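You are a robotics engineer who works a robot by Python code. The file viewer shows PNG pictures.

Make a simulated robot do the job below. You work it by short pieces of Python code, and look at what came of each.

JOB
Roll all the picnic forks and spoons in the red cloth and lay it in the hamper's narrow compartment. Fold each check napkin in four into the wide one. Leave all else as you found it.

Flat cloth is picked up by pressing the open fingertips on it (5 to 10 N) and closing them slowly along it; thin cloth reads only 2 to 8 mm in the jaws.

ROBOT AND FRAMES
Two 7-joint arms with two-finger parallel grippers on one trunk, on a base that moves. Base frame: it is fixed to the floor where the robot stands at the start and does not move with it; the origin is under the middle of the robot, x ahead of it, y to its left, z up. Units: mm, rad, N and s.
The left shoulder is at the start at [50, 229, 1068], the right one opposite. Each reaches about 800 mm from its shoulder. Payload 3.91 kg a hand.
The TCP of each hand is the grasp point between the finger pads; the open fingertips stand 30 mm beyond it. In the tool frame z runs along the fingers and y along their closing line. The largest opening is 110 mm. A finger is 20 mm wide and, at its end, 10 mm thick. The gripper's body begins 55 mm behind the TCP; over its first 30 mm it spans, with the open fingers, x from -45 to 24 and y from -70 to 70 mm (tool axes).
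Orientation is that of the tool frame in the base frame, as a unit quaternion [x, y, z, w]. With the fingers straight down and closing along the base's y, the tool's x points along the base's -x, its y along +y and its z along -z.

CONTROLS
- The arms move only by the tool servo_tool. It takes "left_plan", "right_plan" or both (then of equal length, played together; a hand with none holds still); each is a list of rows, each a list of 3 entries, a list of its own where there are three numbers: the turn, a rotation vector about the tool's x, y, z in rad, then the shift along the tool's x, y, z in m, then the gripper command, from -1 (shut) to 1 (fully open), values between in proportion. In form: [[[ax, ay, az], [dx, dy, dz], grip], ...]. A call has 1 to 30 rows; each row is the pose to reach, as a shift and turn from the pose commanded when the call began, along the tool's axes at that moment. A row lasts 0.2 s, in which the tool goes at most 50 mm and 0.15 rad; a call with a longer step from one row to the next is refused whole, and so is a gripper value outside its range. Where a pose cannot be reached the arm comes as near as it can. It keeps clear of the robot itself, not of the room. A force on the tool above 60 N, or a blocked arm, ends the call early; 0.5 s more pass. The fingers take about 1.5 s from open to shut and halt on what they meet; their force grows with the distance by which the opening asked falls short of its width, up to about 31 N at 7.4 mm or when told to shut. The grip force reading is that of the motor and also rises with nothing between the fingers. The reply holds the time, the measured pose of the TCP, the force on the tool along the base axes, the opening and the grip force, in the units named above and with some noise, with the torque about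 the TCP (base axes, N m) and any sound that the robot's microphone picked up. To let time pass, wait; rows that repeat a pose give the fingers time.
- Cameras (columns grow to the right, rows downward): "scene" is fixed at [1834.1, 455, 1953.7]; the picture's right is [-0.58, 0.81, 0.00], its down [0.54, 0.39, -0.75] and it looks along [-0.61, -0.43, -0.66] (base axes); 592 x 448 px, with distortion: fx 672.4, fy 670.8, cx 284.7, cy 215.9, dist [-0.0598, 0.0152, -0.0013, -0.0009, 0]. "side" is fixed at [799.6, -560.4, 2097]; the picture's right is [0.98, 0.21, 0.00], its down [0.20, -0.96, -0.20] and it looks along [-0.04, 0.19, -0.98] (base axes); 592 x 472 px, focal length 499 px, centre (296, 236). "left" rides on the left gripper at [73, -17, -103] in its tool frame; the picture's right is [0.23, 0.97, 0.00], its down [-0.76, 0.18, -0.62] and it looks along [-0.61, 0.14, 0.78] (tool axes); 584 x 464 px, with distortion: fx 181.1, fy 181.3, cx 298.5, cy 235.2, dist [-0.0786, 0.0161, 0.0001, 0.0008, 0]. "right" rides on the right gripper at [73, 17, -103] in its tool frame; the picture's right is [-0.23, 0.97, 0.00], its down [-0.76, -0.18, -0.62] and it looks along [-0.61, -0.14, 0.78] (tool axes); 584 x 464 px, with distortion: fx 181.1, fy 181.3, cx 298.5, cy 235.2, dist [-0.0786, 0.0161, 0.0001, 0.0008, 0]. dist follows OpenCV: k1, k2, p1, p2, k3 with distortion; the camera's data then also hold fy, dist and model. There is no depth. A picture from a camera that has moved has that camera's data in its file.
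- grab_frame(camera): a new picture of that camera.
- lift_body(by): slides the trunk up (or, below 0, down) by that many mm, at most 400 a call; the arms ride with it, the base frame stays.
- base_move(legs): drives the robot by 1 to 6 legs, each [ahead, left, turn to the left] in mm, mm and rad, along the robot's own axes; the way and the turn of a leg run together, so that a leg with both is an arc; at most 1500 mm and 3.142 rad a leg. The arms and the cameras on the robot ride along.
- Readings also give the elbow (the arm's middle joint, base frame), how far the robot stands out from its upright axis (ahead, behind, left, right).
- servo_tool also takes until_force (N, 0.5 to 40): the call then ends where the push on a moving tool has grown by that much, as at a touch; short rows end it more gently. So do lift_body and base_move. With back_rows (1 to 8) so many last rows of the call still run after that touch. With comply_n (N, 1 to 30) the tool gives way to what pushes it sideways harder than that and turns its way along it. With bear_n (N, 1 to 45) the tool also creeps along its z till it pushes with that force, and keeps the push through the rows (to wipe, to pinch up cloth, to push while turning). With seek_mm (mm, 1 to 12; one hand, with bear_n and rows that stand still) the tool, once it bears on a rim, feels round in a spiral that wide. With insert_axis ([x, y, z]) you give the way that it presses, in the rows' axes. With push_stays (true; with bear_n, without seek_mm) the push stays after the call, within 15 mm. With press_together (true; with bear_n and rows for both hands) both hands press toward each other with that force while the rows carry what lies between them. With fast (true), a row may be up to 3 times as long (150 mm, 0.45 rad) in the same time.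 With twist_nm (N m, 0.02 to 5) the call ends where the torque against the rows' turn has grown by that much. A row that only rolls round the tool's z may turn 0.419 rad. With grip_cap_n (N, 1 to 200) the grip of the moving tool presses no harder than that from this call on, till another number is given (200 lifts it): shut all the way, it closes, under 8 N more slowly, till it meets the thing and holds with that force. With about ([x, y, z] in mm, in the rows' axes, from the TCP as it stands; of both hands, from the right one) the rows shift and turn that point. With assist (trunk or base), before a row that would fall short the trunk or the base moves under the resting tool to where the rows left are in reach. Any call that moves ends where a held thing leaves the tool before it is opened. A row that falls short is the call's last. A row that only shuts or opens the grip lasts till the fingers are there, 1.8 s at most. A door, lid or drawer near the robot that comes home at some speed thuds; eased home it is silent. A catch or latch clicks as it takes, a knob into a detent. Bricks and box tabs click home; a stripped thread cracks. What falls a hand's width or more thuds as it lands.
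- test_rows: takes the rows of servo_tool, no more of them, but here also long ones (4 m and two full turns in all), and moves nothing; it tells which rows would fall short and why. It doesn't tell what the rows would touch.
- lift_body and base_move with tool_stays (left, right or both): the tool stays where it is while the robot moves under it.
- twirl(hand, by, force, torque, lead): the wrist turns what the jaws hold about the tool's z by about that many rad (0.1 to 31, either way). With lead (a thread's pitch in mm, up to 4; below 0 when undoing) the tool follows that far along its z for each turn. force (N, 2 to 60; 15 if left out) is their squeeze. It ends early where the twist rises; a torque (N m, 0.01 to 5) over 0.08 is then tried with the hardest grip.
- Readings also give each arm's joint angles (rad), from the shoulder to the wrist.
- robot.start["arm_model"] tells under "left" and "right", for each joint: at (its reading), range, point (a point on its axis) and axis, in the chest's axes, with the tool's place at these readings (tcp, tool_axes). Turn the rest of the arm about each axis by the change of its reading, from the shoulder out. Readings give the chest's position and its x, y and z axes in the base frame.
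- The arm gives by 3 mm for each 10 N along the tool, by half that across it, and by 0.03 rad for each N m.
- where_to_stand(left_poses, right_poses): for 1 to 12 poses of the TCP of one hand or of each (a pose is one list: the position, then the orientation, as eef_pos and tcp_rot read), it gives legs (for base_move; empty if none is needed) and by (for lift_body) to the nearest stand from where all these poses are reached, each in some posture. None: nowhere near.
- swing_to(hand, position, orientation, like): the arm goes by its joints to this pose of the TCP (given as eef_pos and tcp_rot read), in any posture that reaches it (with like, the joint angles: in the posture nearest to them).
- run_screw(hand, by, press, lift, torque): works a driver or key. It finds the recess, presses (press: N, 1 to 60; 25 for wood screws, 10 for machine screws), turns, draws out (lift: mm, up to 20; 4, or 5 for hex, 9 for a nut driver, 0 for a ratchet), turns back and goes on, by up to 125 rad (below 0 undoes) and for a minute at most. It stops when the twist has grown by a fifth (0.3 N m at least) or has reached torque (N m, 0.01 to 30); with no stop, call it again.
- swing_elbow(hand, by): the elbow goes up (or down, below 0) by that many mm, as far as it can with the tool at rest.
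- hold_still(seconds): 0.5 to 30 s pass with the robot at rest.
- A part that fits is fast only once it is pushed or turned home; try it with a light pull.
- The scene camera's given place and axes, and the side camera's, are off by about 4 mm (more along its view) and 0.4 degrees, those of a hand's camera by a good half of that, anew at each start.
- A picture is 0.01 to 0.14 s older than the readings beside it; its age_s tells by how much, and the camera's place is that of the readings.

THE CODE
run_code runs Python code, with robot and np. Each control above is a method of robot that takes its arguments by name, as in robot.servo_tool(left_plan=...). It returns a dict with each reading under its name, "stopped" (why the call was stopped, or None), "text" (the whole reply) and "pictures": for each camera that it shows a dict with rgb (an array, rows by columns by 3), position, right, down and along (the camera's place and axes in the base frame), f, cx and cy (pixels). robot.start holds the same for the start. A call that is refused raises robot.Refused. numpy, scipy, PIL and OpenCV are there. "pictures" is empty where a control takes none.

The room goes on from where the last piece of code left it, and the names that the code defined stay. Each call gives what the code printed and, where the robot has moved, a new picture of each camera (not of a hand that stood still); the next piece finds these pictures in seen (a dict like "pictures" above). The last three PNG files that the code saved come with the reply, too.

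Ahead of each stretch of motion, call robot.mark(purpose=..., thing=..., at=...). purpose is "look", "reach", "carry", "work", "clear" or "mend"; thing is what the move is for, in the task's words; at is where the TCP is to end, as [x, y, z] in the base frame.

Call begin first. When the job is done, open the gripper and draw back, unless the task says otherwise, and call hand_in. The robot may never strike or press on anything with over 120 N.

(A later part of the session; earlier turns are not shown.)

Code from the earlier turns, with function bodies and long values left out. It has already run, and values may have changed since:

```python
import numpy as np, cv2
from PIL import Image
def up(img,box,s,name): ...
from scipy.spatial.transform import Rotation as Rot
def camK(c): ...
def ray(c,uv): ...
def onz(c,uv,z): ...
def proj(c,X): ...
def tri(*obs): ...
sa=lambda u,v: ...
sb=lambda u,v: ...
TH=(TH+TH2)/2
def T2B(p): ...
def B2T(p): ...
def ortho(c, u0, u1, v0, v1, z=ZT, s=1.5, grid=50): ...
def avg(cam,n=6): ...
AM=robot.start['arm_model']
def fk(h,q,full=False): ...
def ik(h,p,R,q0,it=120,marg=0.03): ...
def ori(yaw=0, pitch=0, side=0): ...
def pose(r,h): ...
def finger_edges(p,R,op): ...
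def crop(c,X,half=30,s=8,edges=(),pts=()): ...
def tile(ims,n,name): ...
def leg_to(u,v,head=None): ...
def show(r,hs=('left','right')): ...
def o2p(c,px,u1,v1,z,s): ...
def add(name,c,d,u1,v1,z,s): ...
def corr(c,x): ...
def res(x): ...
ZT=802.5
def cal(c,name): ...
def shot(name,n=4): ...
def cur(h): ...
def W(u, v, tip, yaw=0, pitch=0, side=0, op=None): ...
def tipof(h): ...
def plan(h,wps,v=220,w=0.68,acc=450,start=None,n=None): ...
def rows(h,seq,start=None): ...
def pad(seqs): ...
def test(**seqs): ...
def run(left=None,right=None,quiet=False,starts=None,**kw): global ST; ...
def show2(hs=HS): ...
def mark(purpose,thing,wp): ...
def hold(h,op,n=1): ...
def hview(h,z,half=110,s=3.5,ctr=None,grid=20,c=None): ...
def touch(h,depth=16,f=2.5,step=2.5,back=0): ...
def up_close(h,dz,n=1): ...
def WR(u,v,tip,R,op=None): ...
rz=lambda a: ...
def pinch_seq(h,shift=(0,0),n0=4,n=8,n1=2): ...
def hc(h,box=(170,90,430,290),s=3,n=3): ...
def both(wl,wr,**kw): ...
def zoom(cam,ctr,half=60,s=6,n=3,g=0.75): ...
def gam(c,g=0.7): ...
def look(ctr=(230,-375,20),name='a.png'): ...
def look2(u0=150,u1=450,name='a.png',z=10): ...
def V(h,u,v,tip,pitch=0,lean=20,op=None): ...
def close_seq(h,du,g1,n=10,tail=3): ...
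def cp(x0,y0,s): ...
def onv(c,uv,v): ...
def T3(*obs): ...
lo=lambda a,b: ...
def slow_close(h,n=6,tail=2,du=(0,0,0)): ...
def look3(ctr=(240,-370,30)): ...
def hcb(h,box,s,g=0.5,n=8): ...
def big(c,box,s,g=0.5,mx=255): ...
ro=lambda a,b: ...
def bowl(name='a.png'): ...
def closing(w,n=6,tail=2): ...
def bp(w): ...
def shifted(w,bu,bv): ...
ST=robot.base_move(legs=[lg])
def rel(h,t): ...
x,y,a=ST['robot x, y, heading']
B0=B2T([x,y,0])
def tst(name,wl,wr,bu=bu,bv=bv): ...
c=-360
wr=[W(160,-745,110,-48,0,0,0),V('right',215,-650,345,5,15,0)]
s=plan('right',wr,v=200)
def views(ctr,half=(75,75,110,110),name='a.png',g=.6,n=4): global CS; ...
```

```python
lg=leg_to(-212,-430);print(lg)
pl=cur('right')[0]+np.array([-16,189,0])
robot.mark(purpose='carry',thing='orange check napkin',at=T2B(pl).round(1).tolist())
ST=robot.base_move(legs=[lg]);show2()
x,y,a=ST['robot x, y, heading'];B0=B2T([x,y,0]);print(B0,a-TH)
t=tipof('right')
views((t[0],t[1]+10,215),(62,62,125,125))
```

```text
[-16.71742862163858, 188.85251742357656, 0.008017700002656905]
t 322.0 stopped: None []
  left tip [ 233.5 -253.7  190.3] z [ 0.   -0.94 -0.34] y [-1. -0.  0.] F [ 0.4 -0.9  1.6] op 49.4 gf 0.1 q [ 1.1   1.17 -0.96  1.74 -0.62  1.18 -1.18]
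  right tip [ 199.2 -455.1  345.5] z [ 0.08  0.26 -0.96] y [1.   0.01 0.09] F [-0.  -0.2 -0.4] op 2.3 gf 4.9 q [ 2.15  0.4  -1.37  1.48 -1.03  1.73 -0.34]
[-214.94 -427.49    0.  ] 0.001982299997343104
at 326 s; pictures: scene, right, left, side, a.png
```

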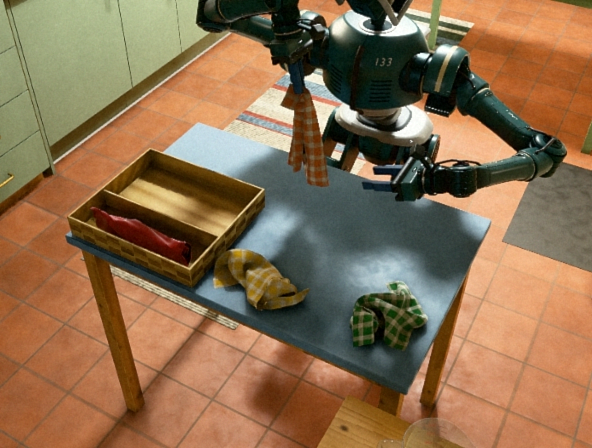

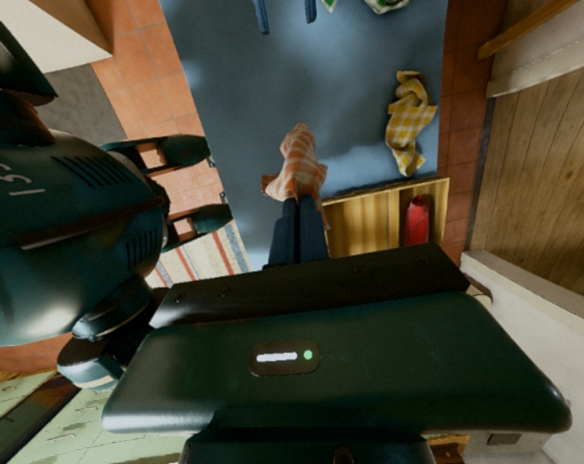

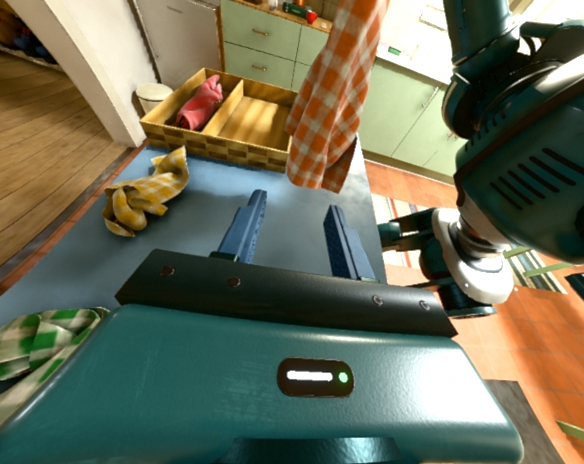

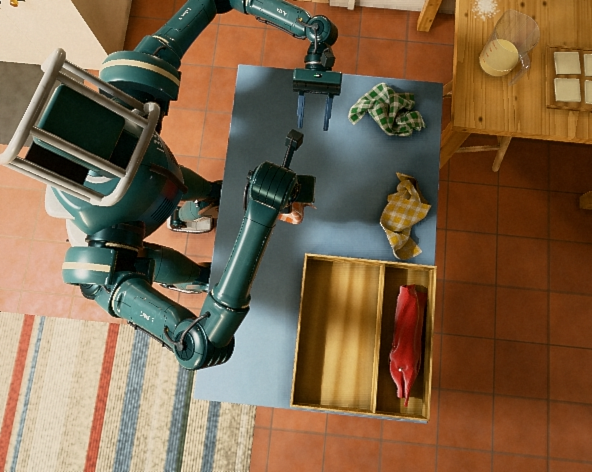

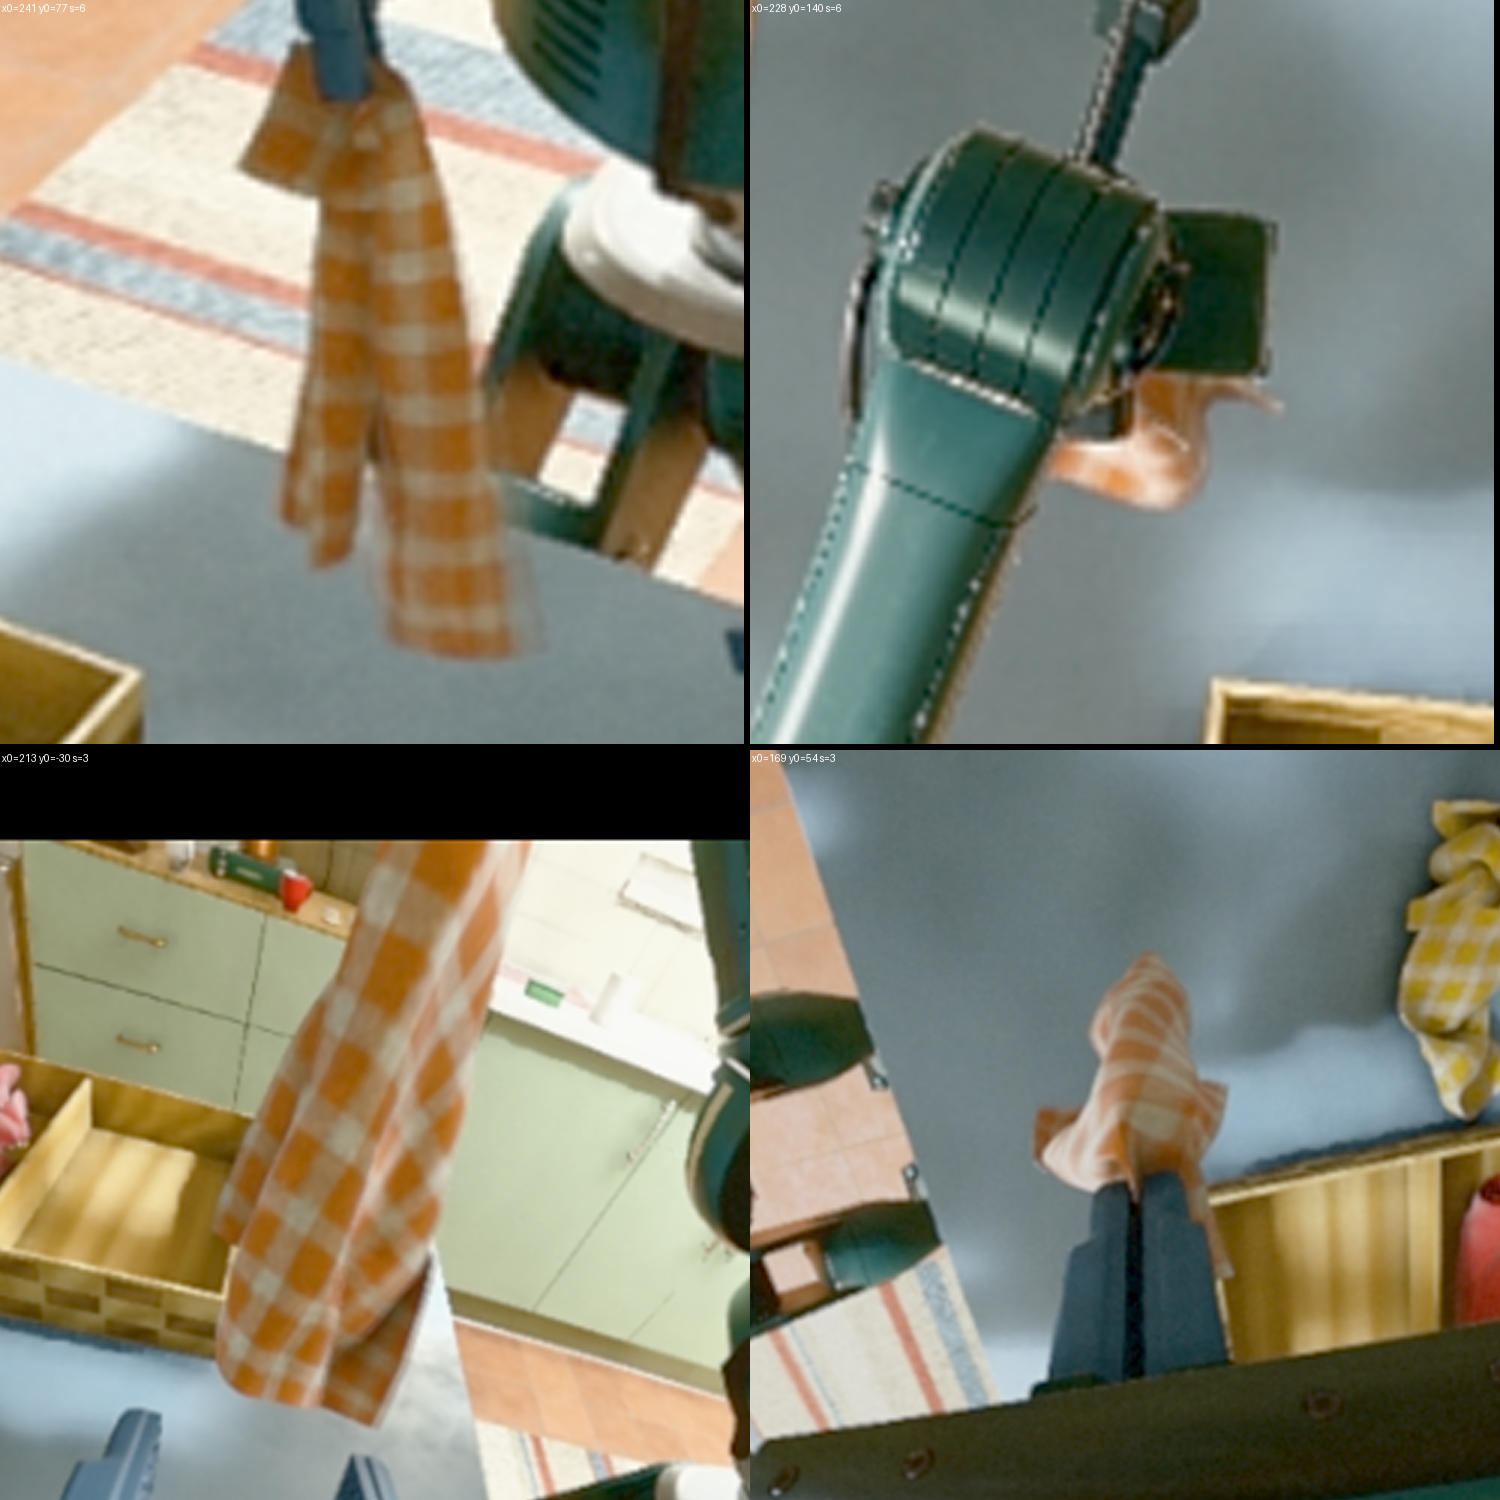

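```python
ST=robot.hold_still(seconds=4)
t=tipof('right')
views((t[0],t[1]+10,180),(47,62,94,94),n=3)
```

```text
at 330 s; pictures: scene, side, a.png
```

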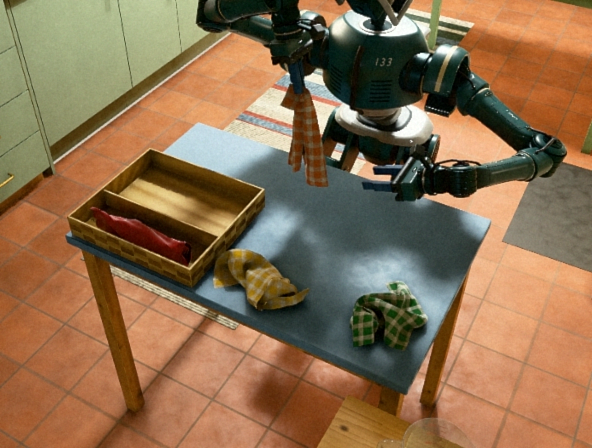

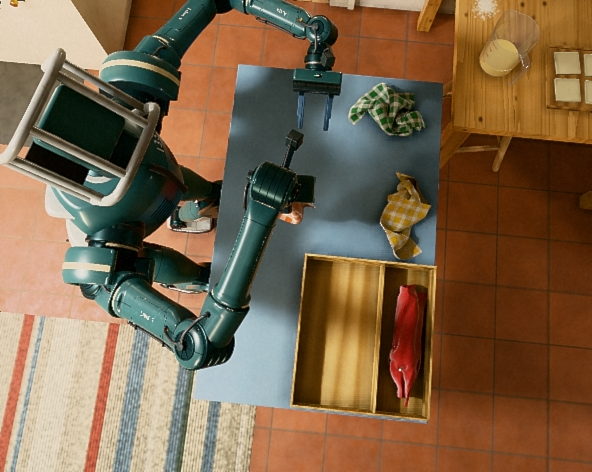

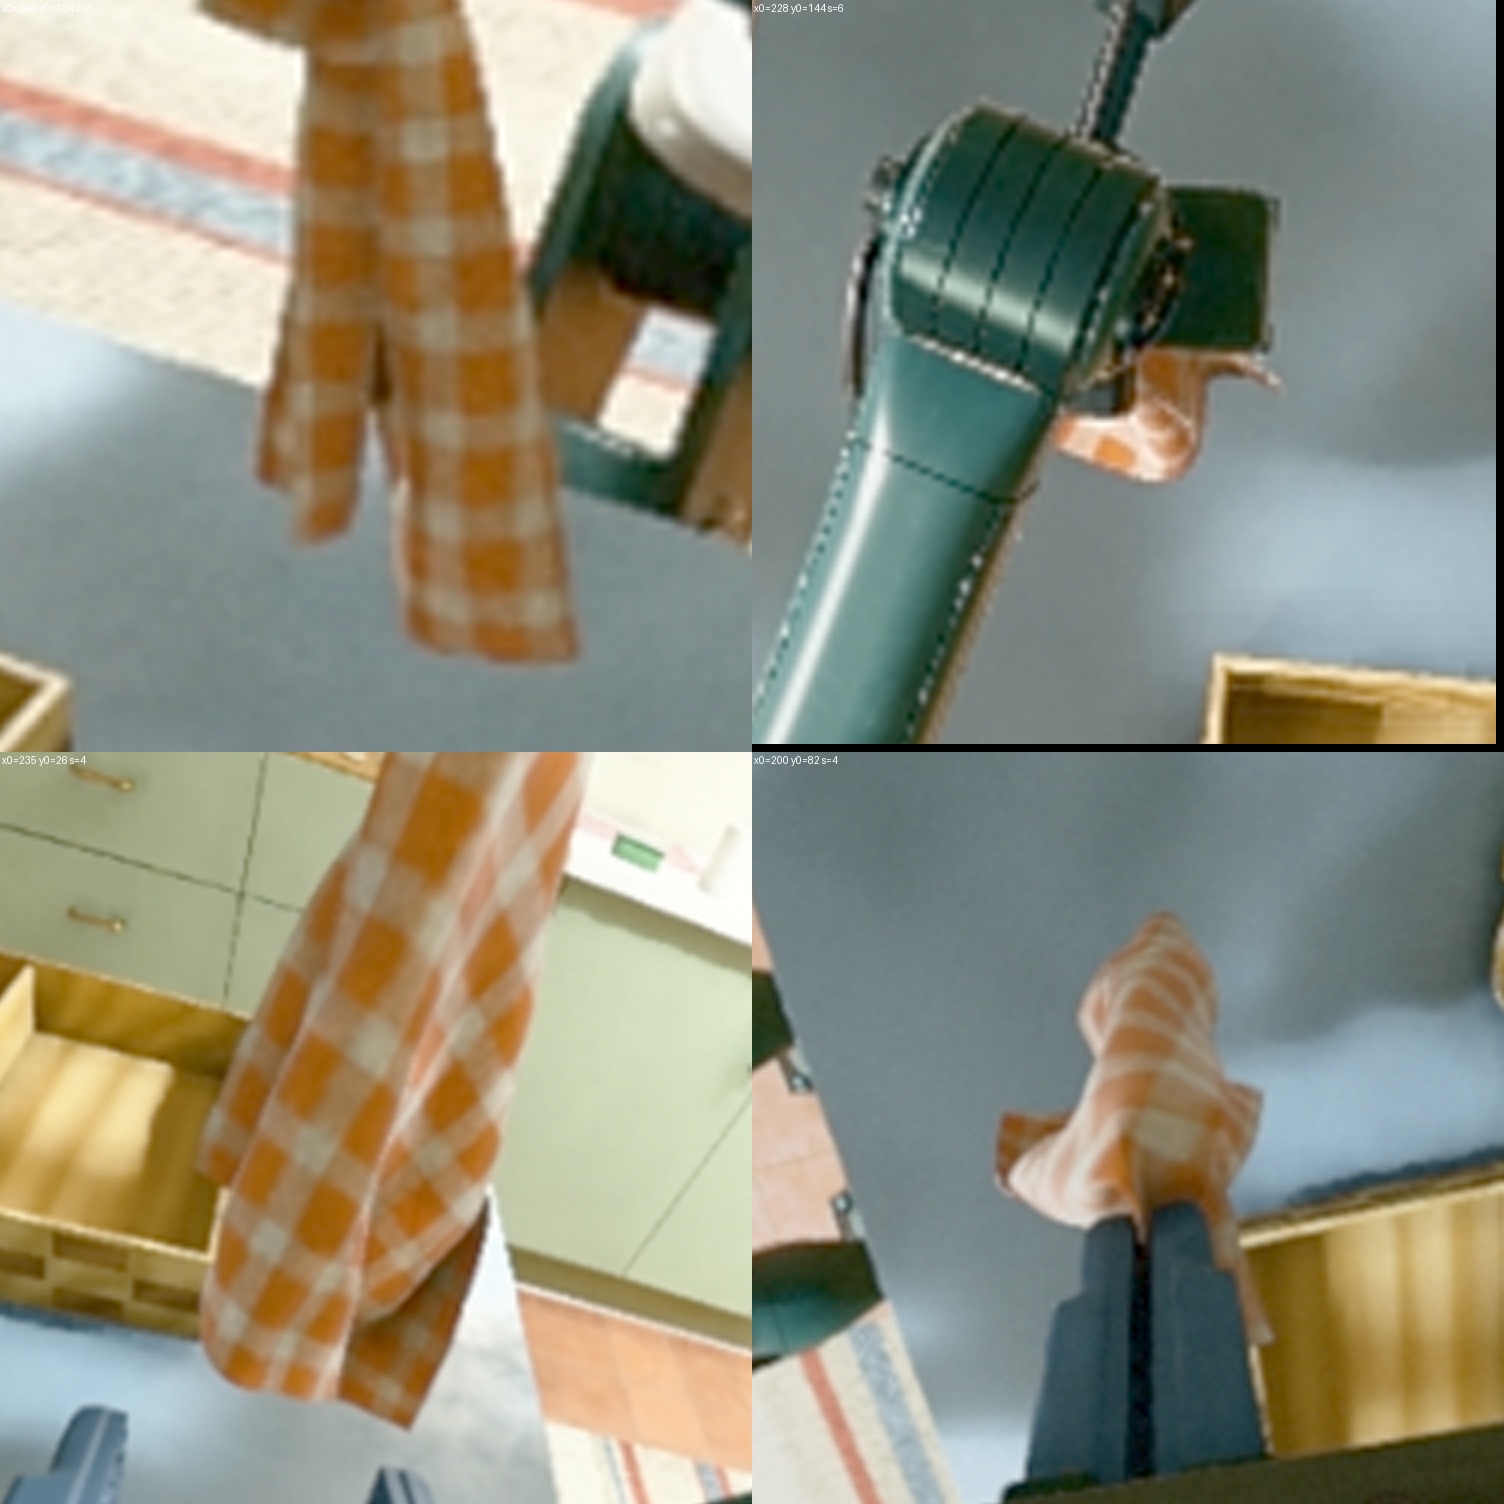

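```python
fl=cp(235,26,4);fr=cp(200,82,4);fs=cp(260,104,8);fd=cp(228,144,6)
L_,R_,C_,S_=CS['left'],CS['right'],CS['scene'],CS['side']
print('near corner',T3((L_,fl(410,676)),(R_,fr(251,361))))
print('lobe tip',T3((L_,fl(328,648)),(R_,fr(413,163)),(C_,fs(578,660))))
print('far',T3((L_,fl(200,418)),(R_,fr(510,340))), T3((L_,fl(200,418)),(C_,fs(305,545))),T3((L_,fl(200,418)),(C_,fs(345,538))))
print('A',T3((R_,fr(520,588)),(C_,fs(198,5))), T3((S_,fd(530,388)),(C_,fs(305,545))),T3((S_,fd(530,388)),(L_,fl(200,418))))
print('near lobe',T3((L_,fl(490,440)),(R_,fr(255,425))))
P=T3((L_,fl(410,676)),(R_,fr(251,361)))[0]
tile([crop(gam(C_,.6),T2B([200,-440,ZT+220]),66,7,pts=[T2B(P+[0,0,ZT])]),crop(gam(R_,.6),T2B([200,-440,ZT+200]),58,8),crop(gam(L_,.6),T2B(P+[0,0,ZT+40]),58,8)],2,'a.png')
```

```text
near corner (array([ 130.4, -429.6,   49.9]), [3.3, 3.3])
lobe tip (array([ 217.6, -355. ,  123.3]), [18.1, 17.1, 3.4])
far (array([ 261.5, -442.7,  147.8]), [0.7, 0.7]) (array([ 259.8, -425. ,  161. ]), [3.6, 3.6]) (array([ 259.2, -412. ,  168.1]), [3.7, 3.7])
A (array([ 224.3, -486.8,  317.6]), [4.9, 4.9]) (array([ 256.6, -433.4,  158.5]), [5.4, 5.4]) (array([ 260.9, -436. ,  151.5]), [1.1, 1.1])
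near lobe (array([ 142.7, -453.3,  165.1]), [1.6, 1.6])
at 330 s; pictures: a.png
```

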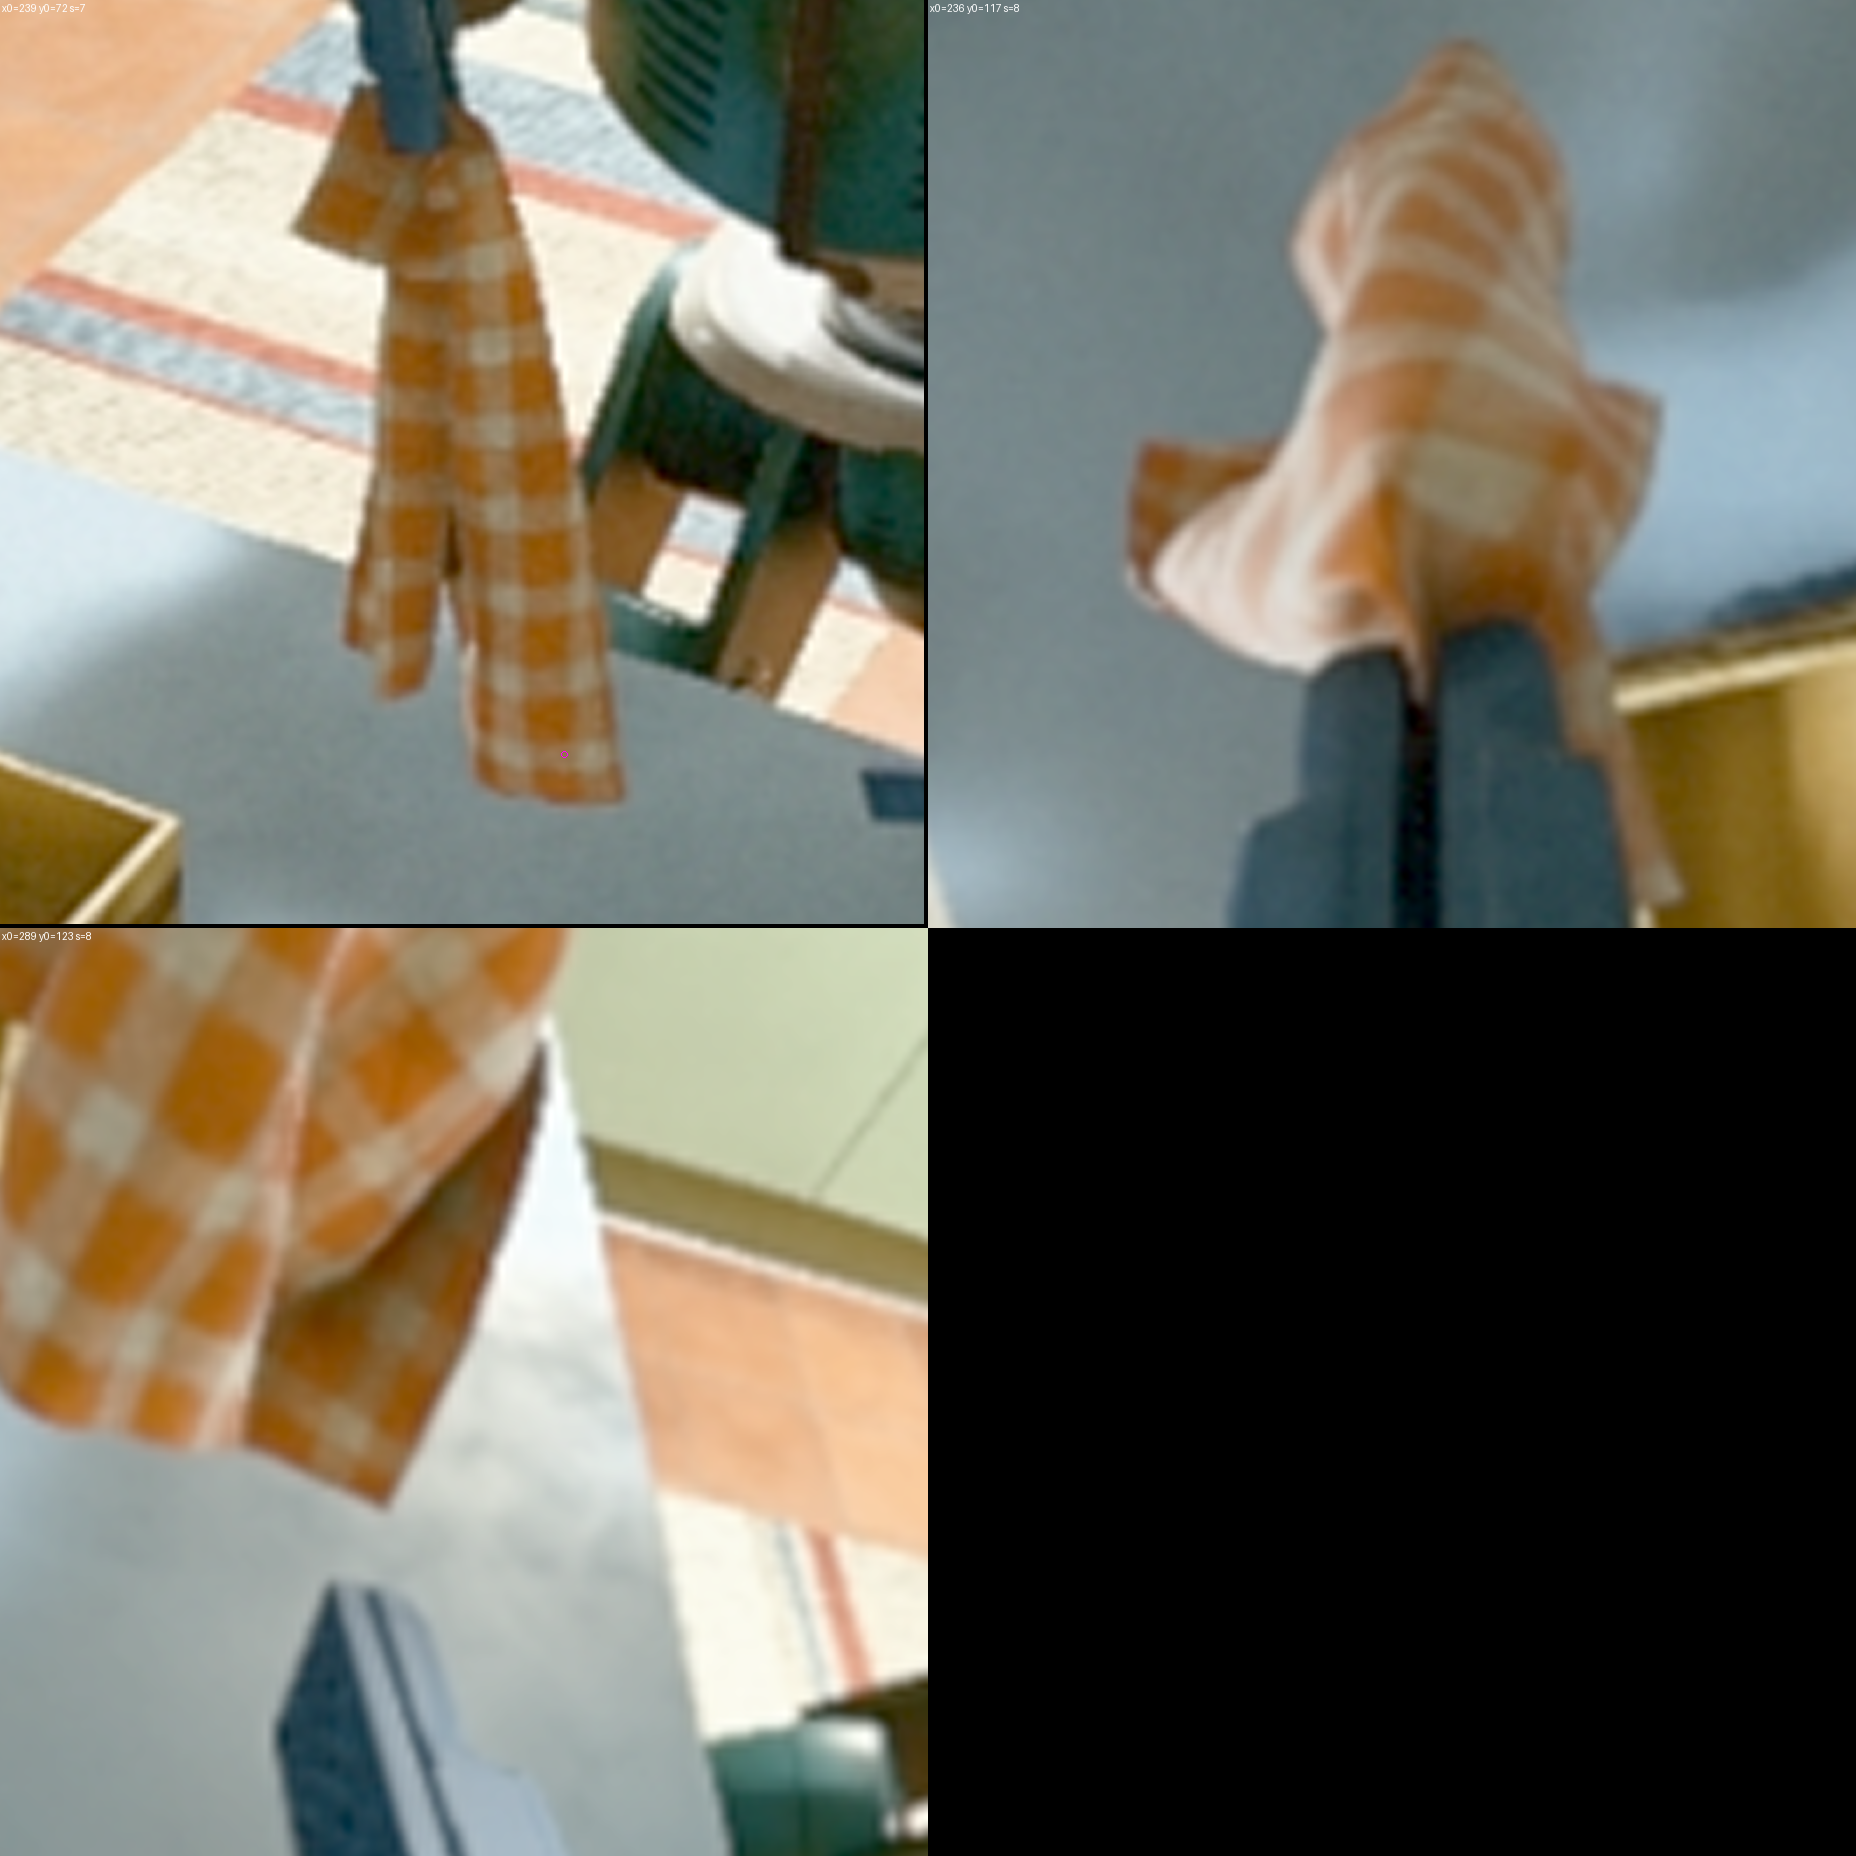

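```python
pR,RR=cur('right')
Rn=Rot.from_euler('z',90,degrees=True).as_matrix()@RR
print(Rn[:,2])
wr=[W(205,-440,350,0,-8,0,0)]
wl=[V('left',192,-300,155,0,88,50)]
d=both(wl,wr,w=0.6,acc=250);test(**d)
mark('reach','orange check napkin: first corner',wl[-1])
run(**d)
ST=robot.hold_still(seconds=3)
views((195,-400,190),(62,62,94,94),n=2)
```

```text
[-0.26  0.08 -0.96]
17 rows: every row is in reach
t 334.1 stopped: None ["left joints allow a turn about the tool's z of: [2.094, -4.887]", "right joints allow a turn about the tool's z of: [5.411, -0.873]"]
  left tip [ 192.1 -299.5  155. ] z [-0.01 -1.   -0.04] y [-1.    0.01 -0.  ] F [ 0.5 -0.5  1.9] op 49.4 gf 0.1 q [ 0.75  1.18 -0.9   1.91 -0.35  0.95 -1.55]
  right tip [ 204.6 -440.1  350.4] z [-0.14 -0.   -0.99] y [ 0.  1. -0.] F [-0.4 -0.5 -0.2] op 2.3 gf 5.7 q [ 2.31  0.1  -1.71  1.05 -0.77  1.95 -2.09]
at 337 s; pictures: scene, right, left, side, a.png
```

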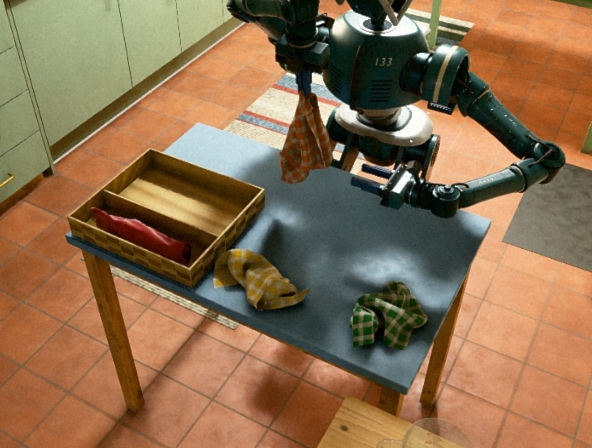

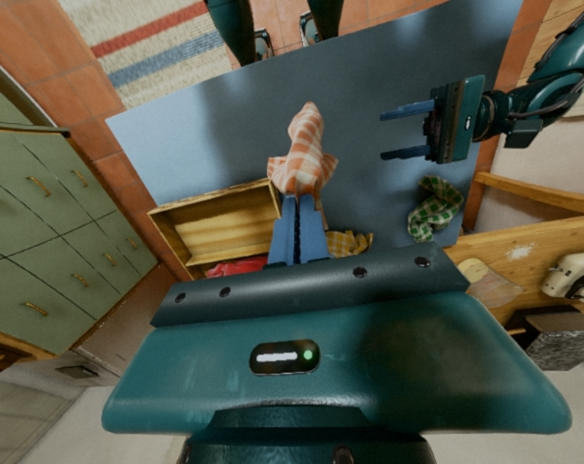

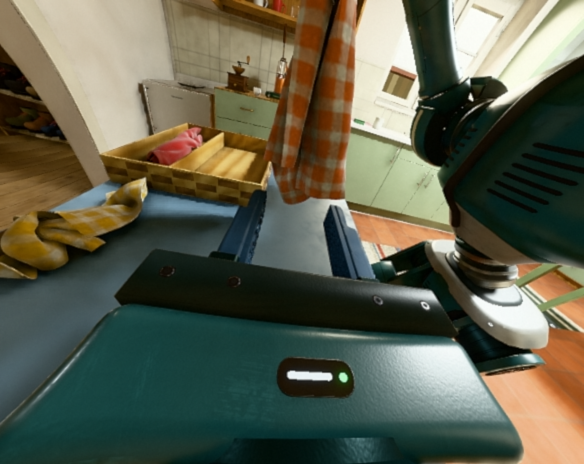

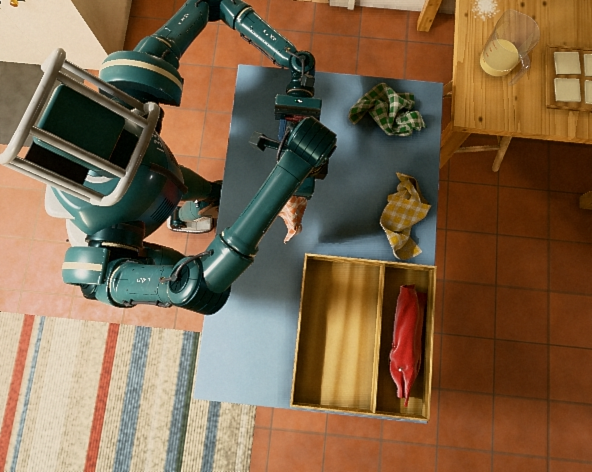

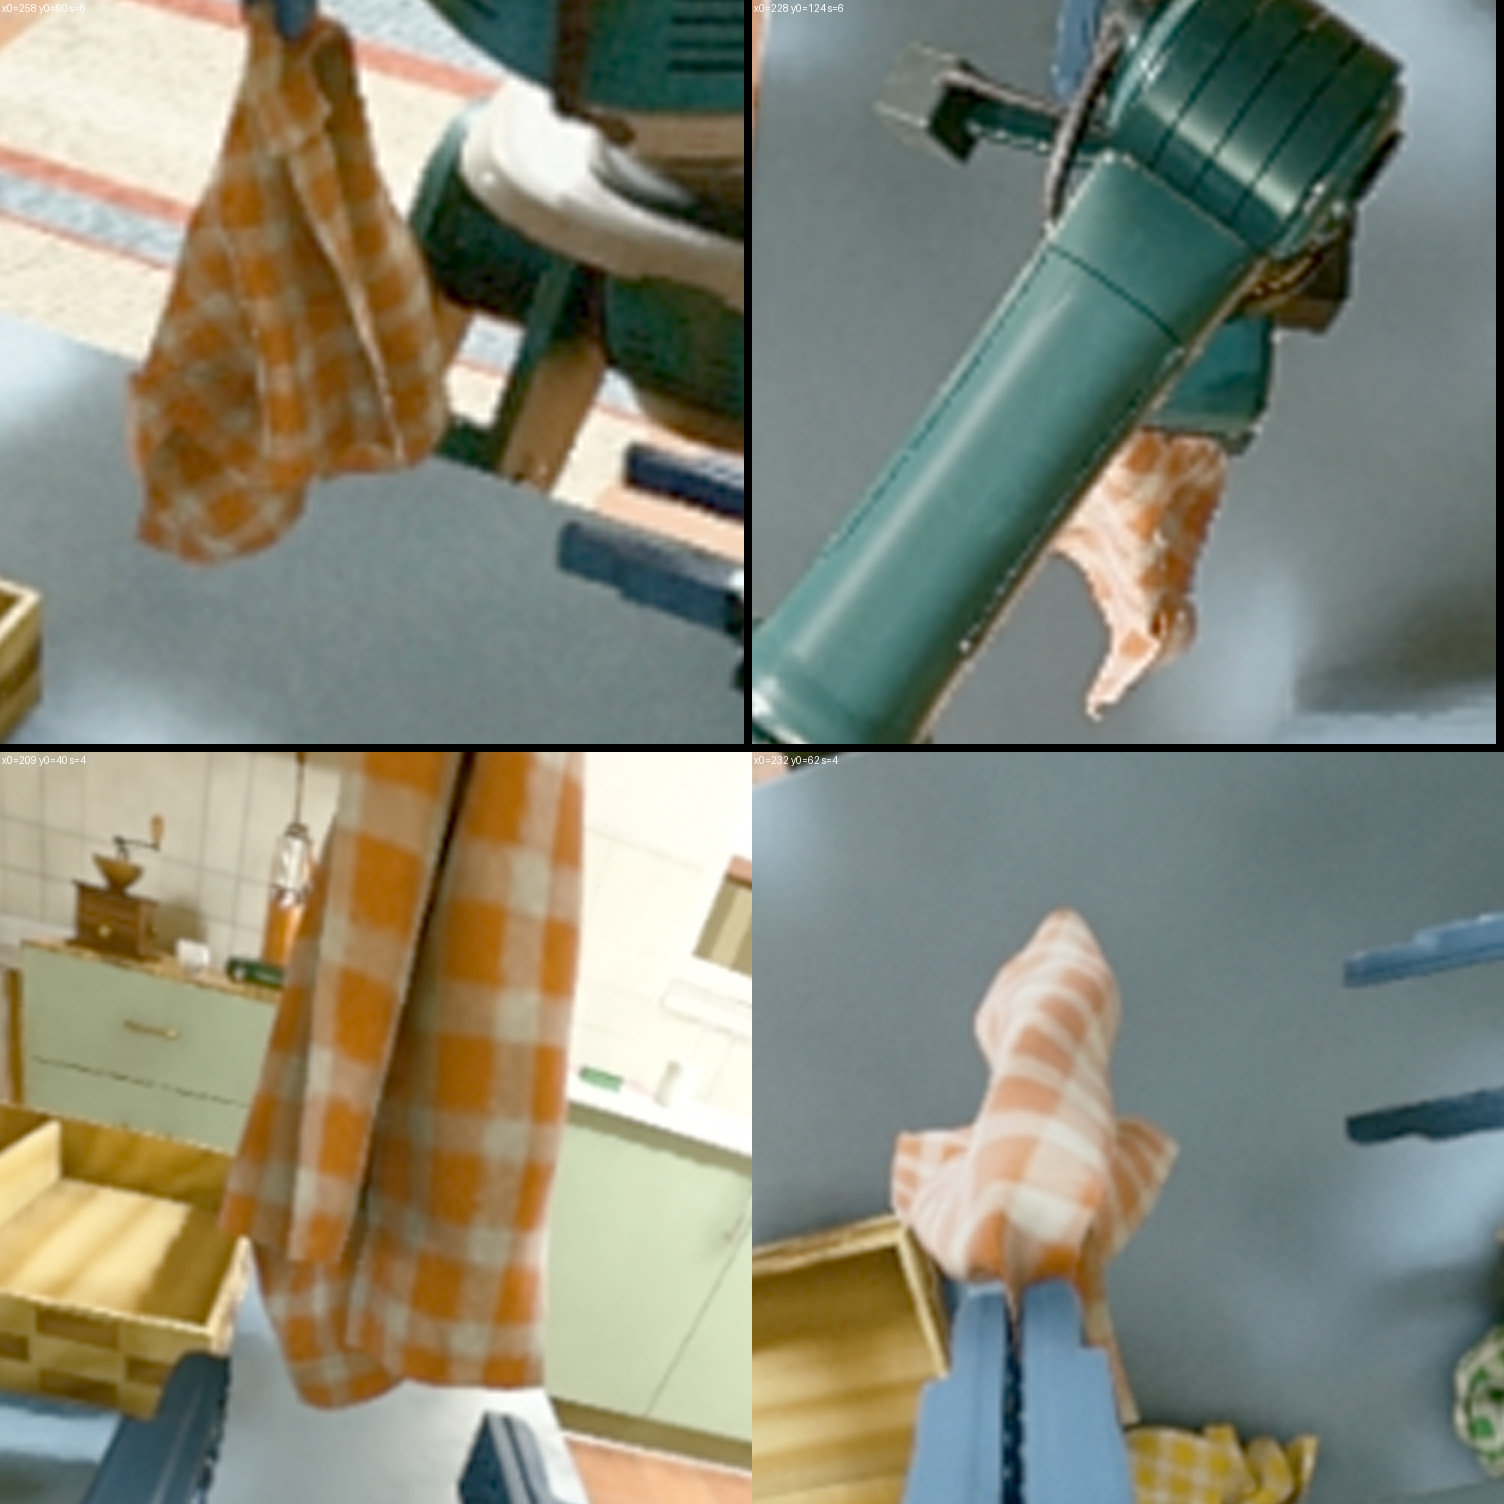

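```python
fl=cp(209,40,4);fr=cp(232,62,4);fs=cp(258,90,6)
L_,R_,C_,S_=CS['left'],CS['right'],CS['scene'],CS['side']
print(T3((L_,fl(290,510)),(R_,fr(426,393)),(C_,fs(402,458))),T3((L_,fl(290,510)),(R_,fr(426,393))),T3((L_,fl(340,510)),(R_,fr(426,393))),T3((L_,fl(290,510)),(C_,fs(402,458))))
print(T3((L_,fl(340,510)),(R_,fr(380,368))))
P=T3((L_,fl(290,510)),(R_,fr(426,393)))[0]
X=T2B(P+[0,0,ZT])
tile([crop(gam(C_,.6),X,30,12,pts=[X]),crop(gam(R_,.6),X,30,12,pts=[X]),crop(gam(L_,.6),X,40,9,pts=[X])],3,'a.png')
```

```text
(array([ 209.8, -378.4,  159.6]), [5.6, 0.5, 5.7]) (array([ 211.6, -377.3,  154.6]), [1.0, 1.0]) (array([ 204.1, -377.4,  159.1]), [5.7, 5.7]) (array([ 209.6, -379.1,  159.3]), [5.6, 5.6])
(array([ 197. , -395.1,  151.5]), [0.5, 0.5])
at 337 s; pictures: none, as the robot has not moved
```

```python
tile([crop(gam(C_,.6),X,30,12,pts=[X]),crop(gam(R_,.6),X,30,12,pts=[X]),crop(gam(L_,.6),X,40,9,pts=[X])],2,'a.png')
```

```text
at 337 s; pictures: a.png
```

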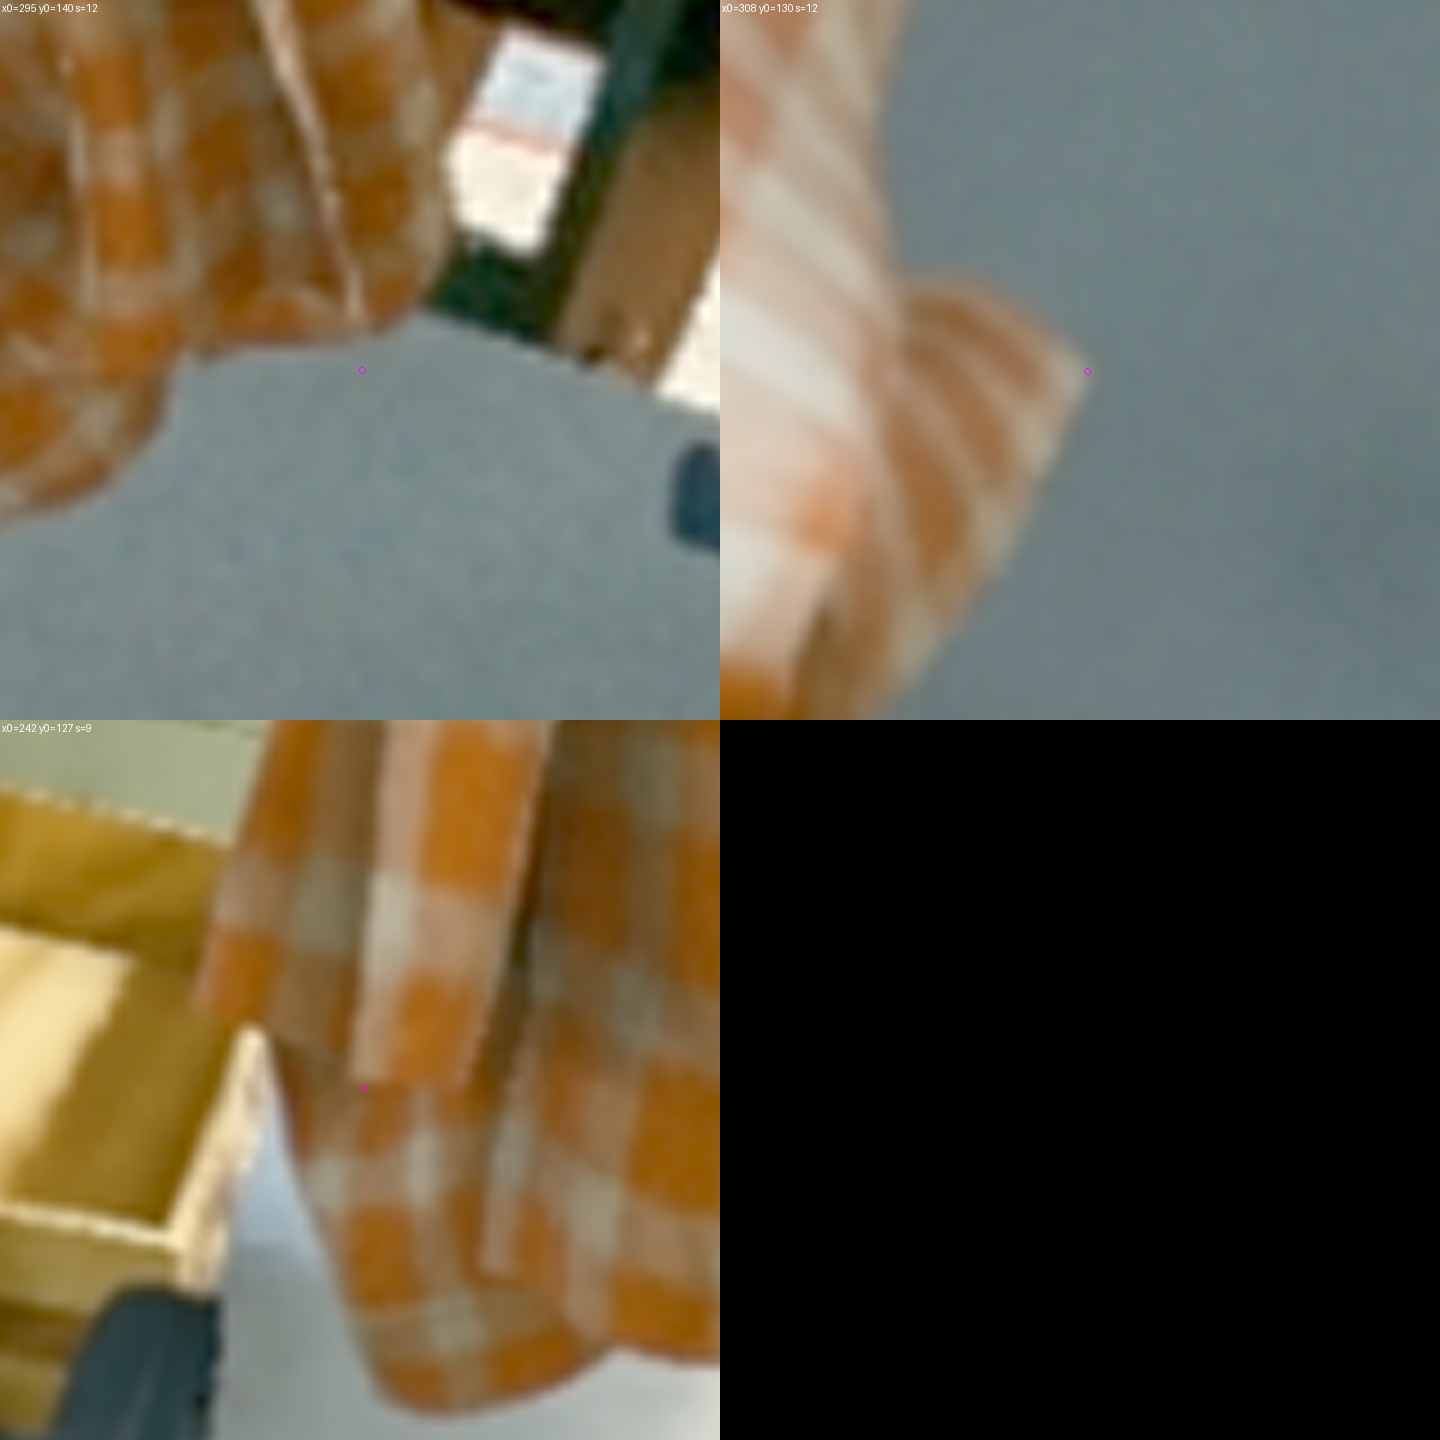

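```python
wl=[V('left',203,-355,166,0,88,42),V('left',203,-400,168,0,88,40)]
s=plan('left',wl,v=130)+closing(wl[-1],3,3)
mark('reach','orange check napkin: first corner',wl[-1])
run(left=s)
views((203,-400,190),(47,62,94,94),n=2)
```

```text
t 340.5 stopped: None ["left joints allow a turn about the tool's z of: [2.094, -5.411]"]
  left tip [ 203.4 -400.9  168.7] z [ 0.   -1.   -0.03] y [-1. -0.  0.] F [ 0.4 -0.2  1.7] op 1.8 gf 31.5 q [ 0.91  0.93 -1.02  1.96 -0.56  0.69 -1.32]
at 341 s; pictures: scene, left, side, a.png
```

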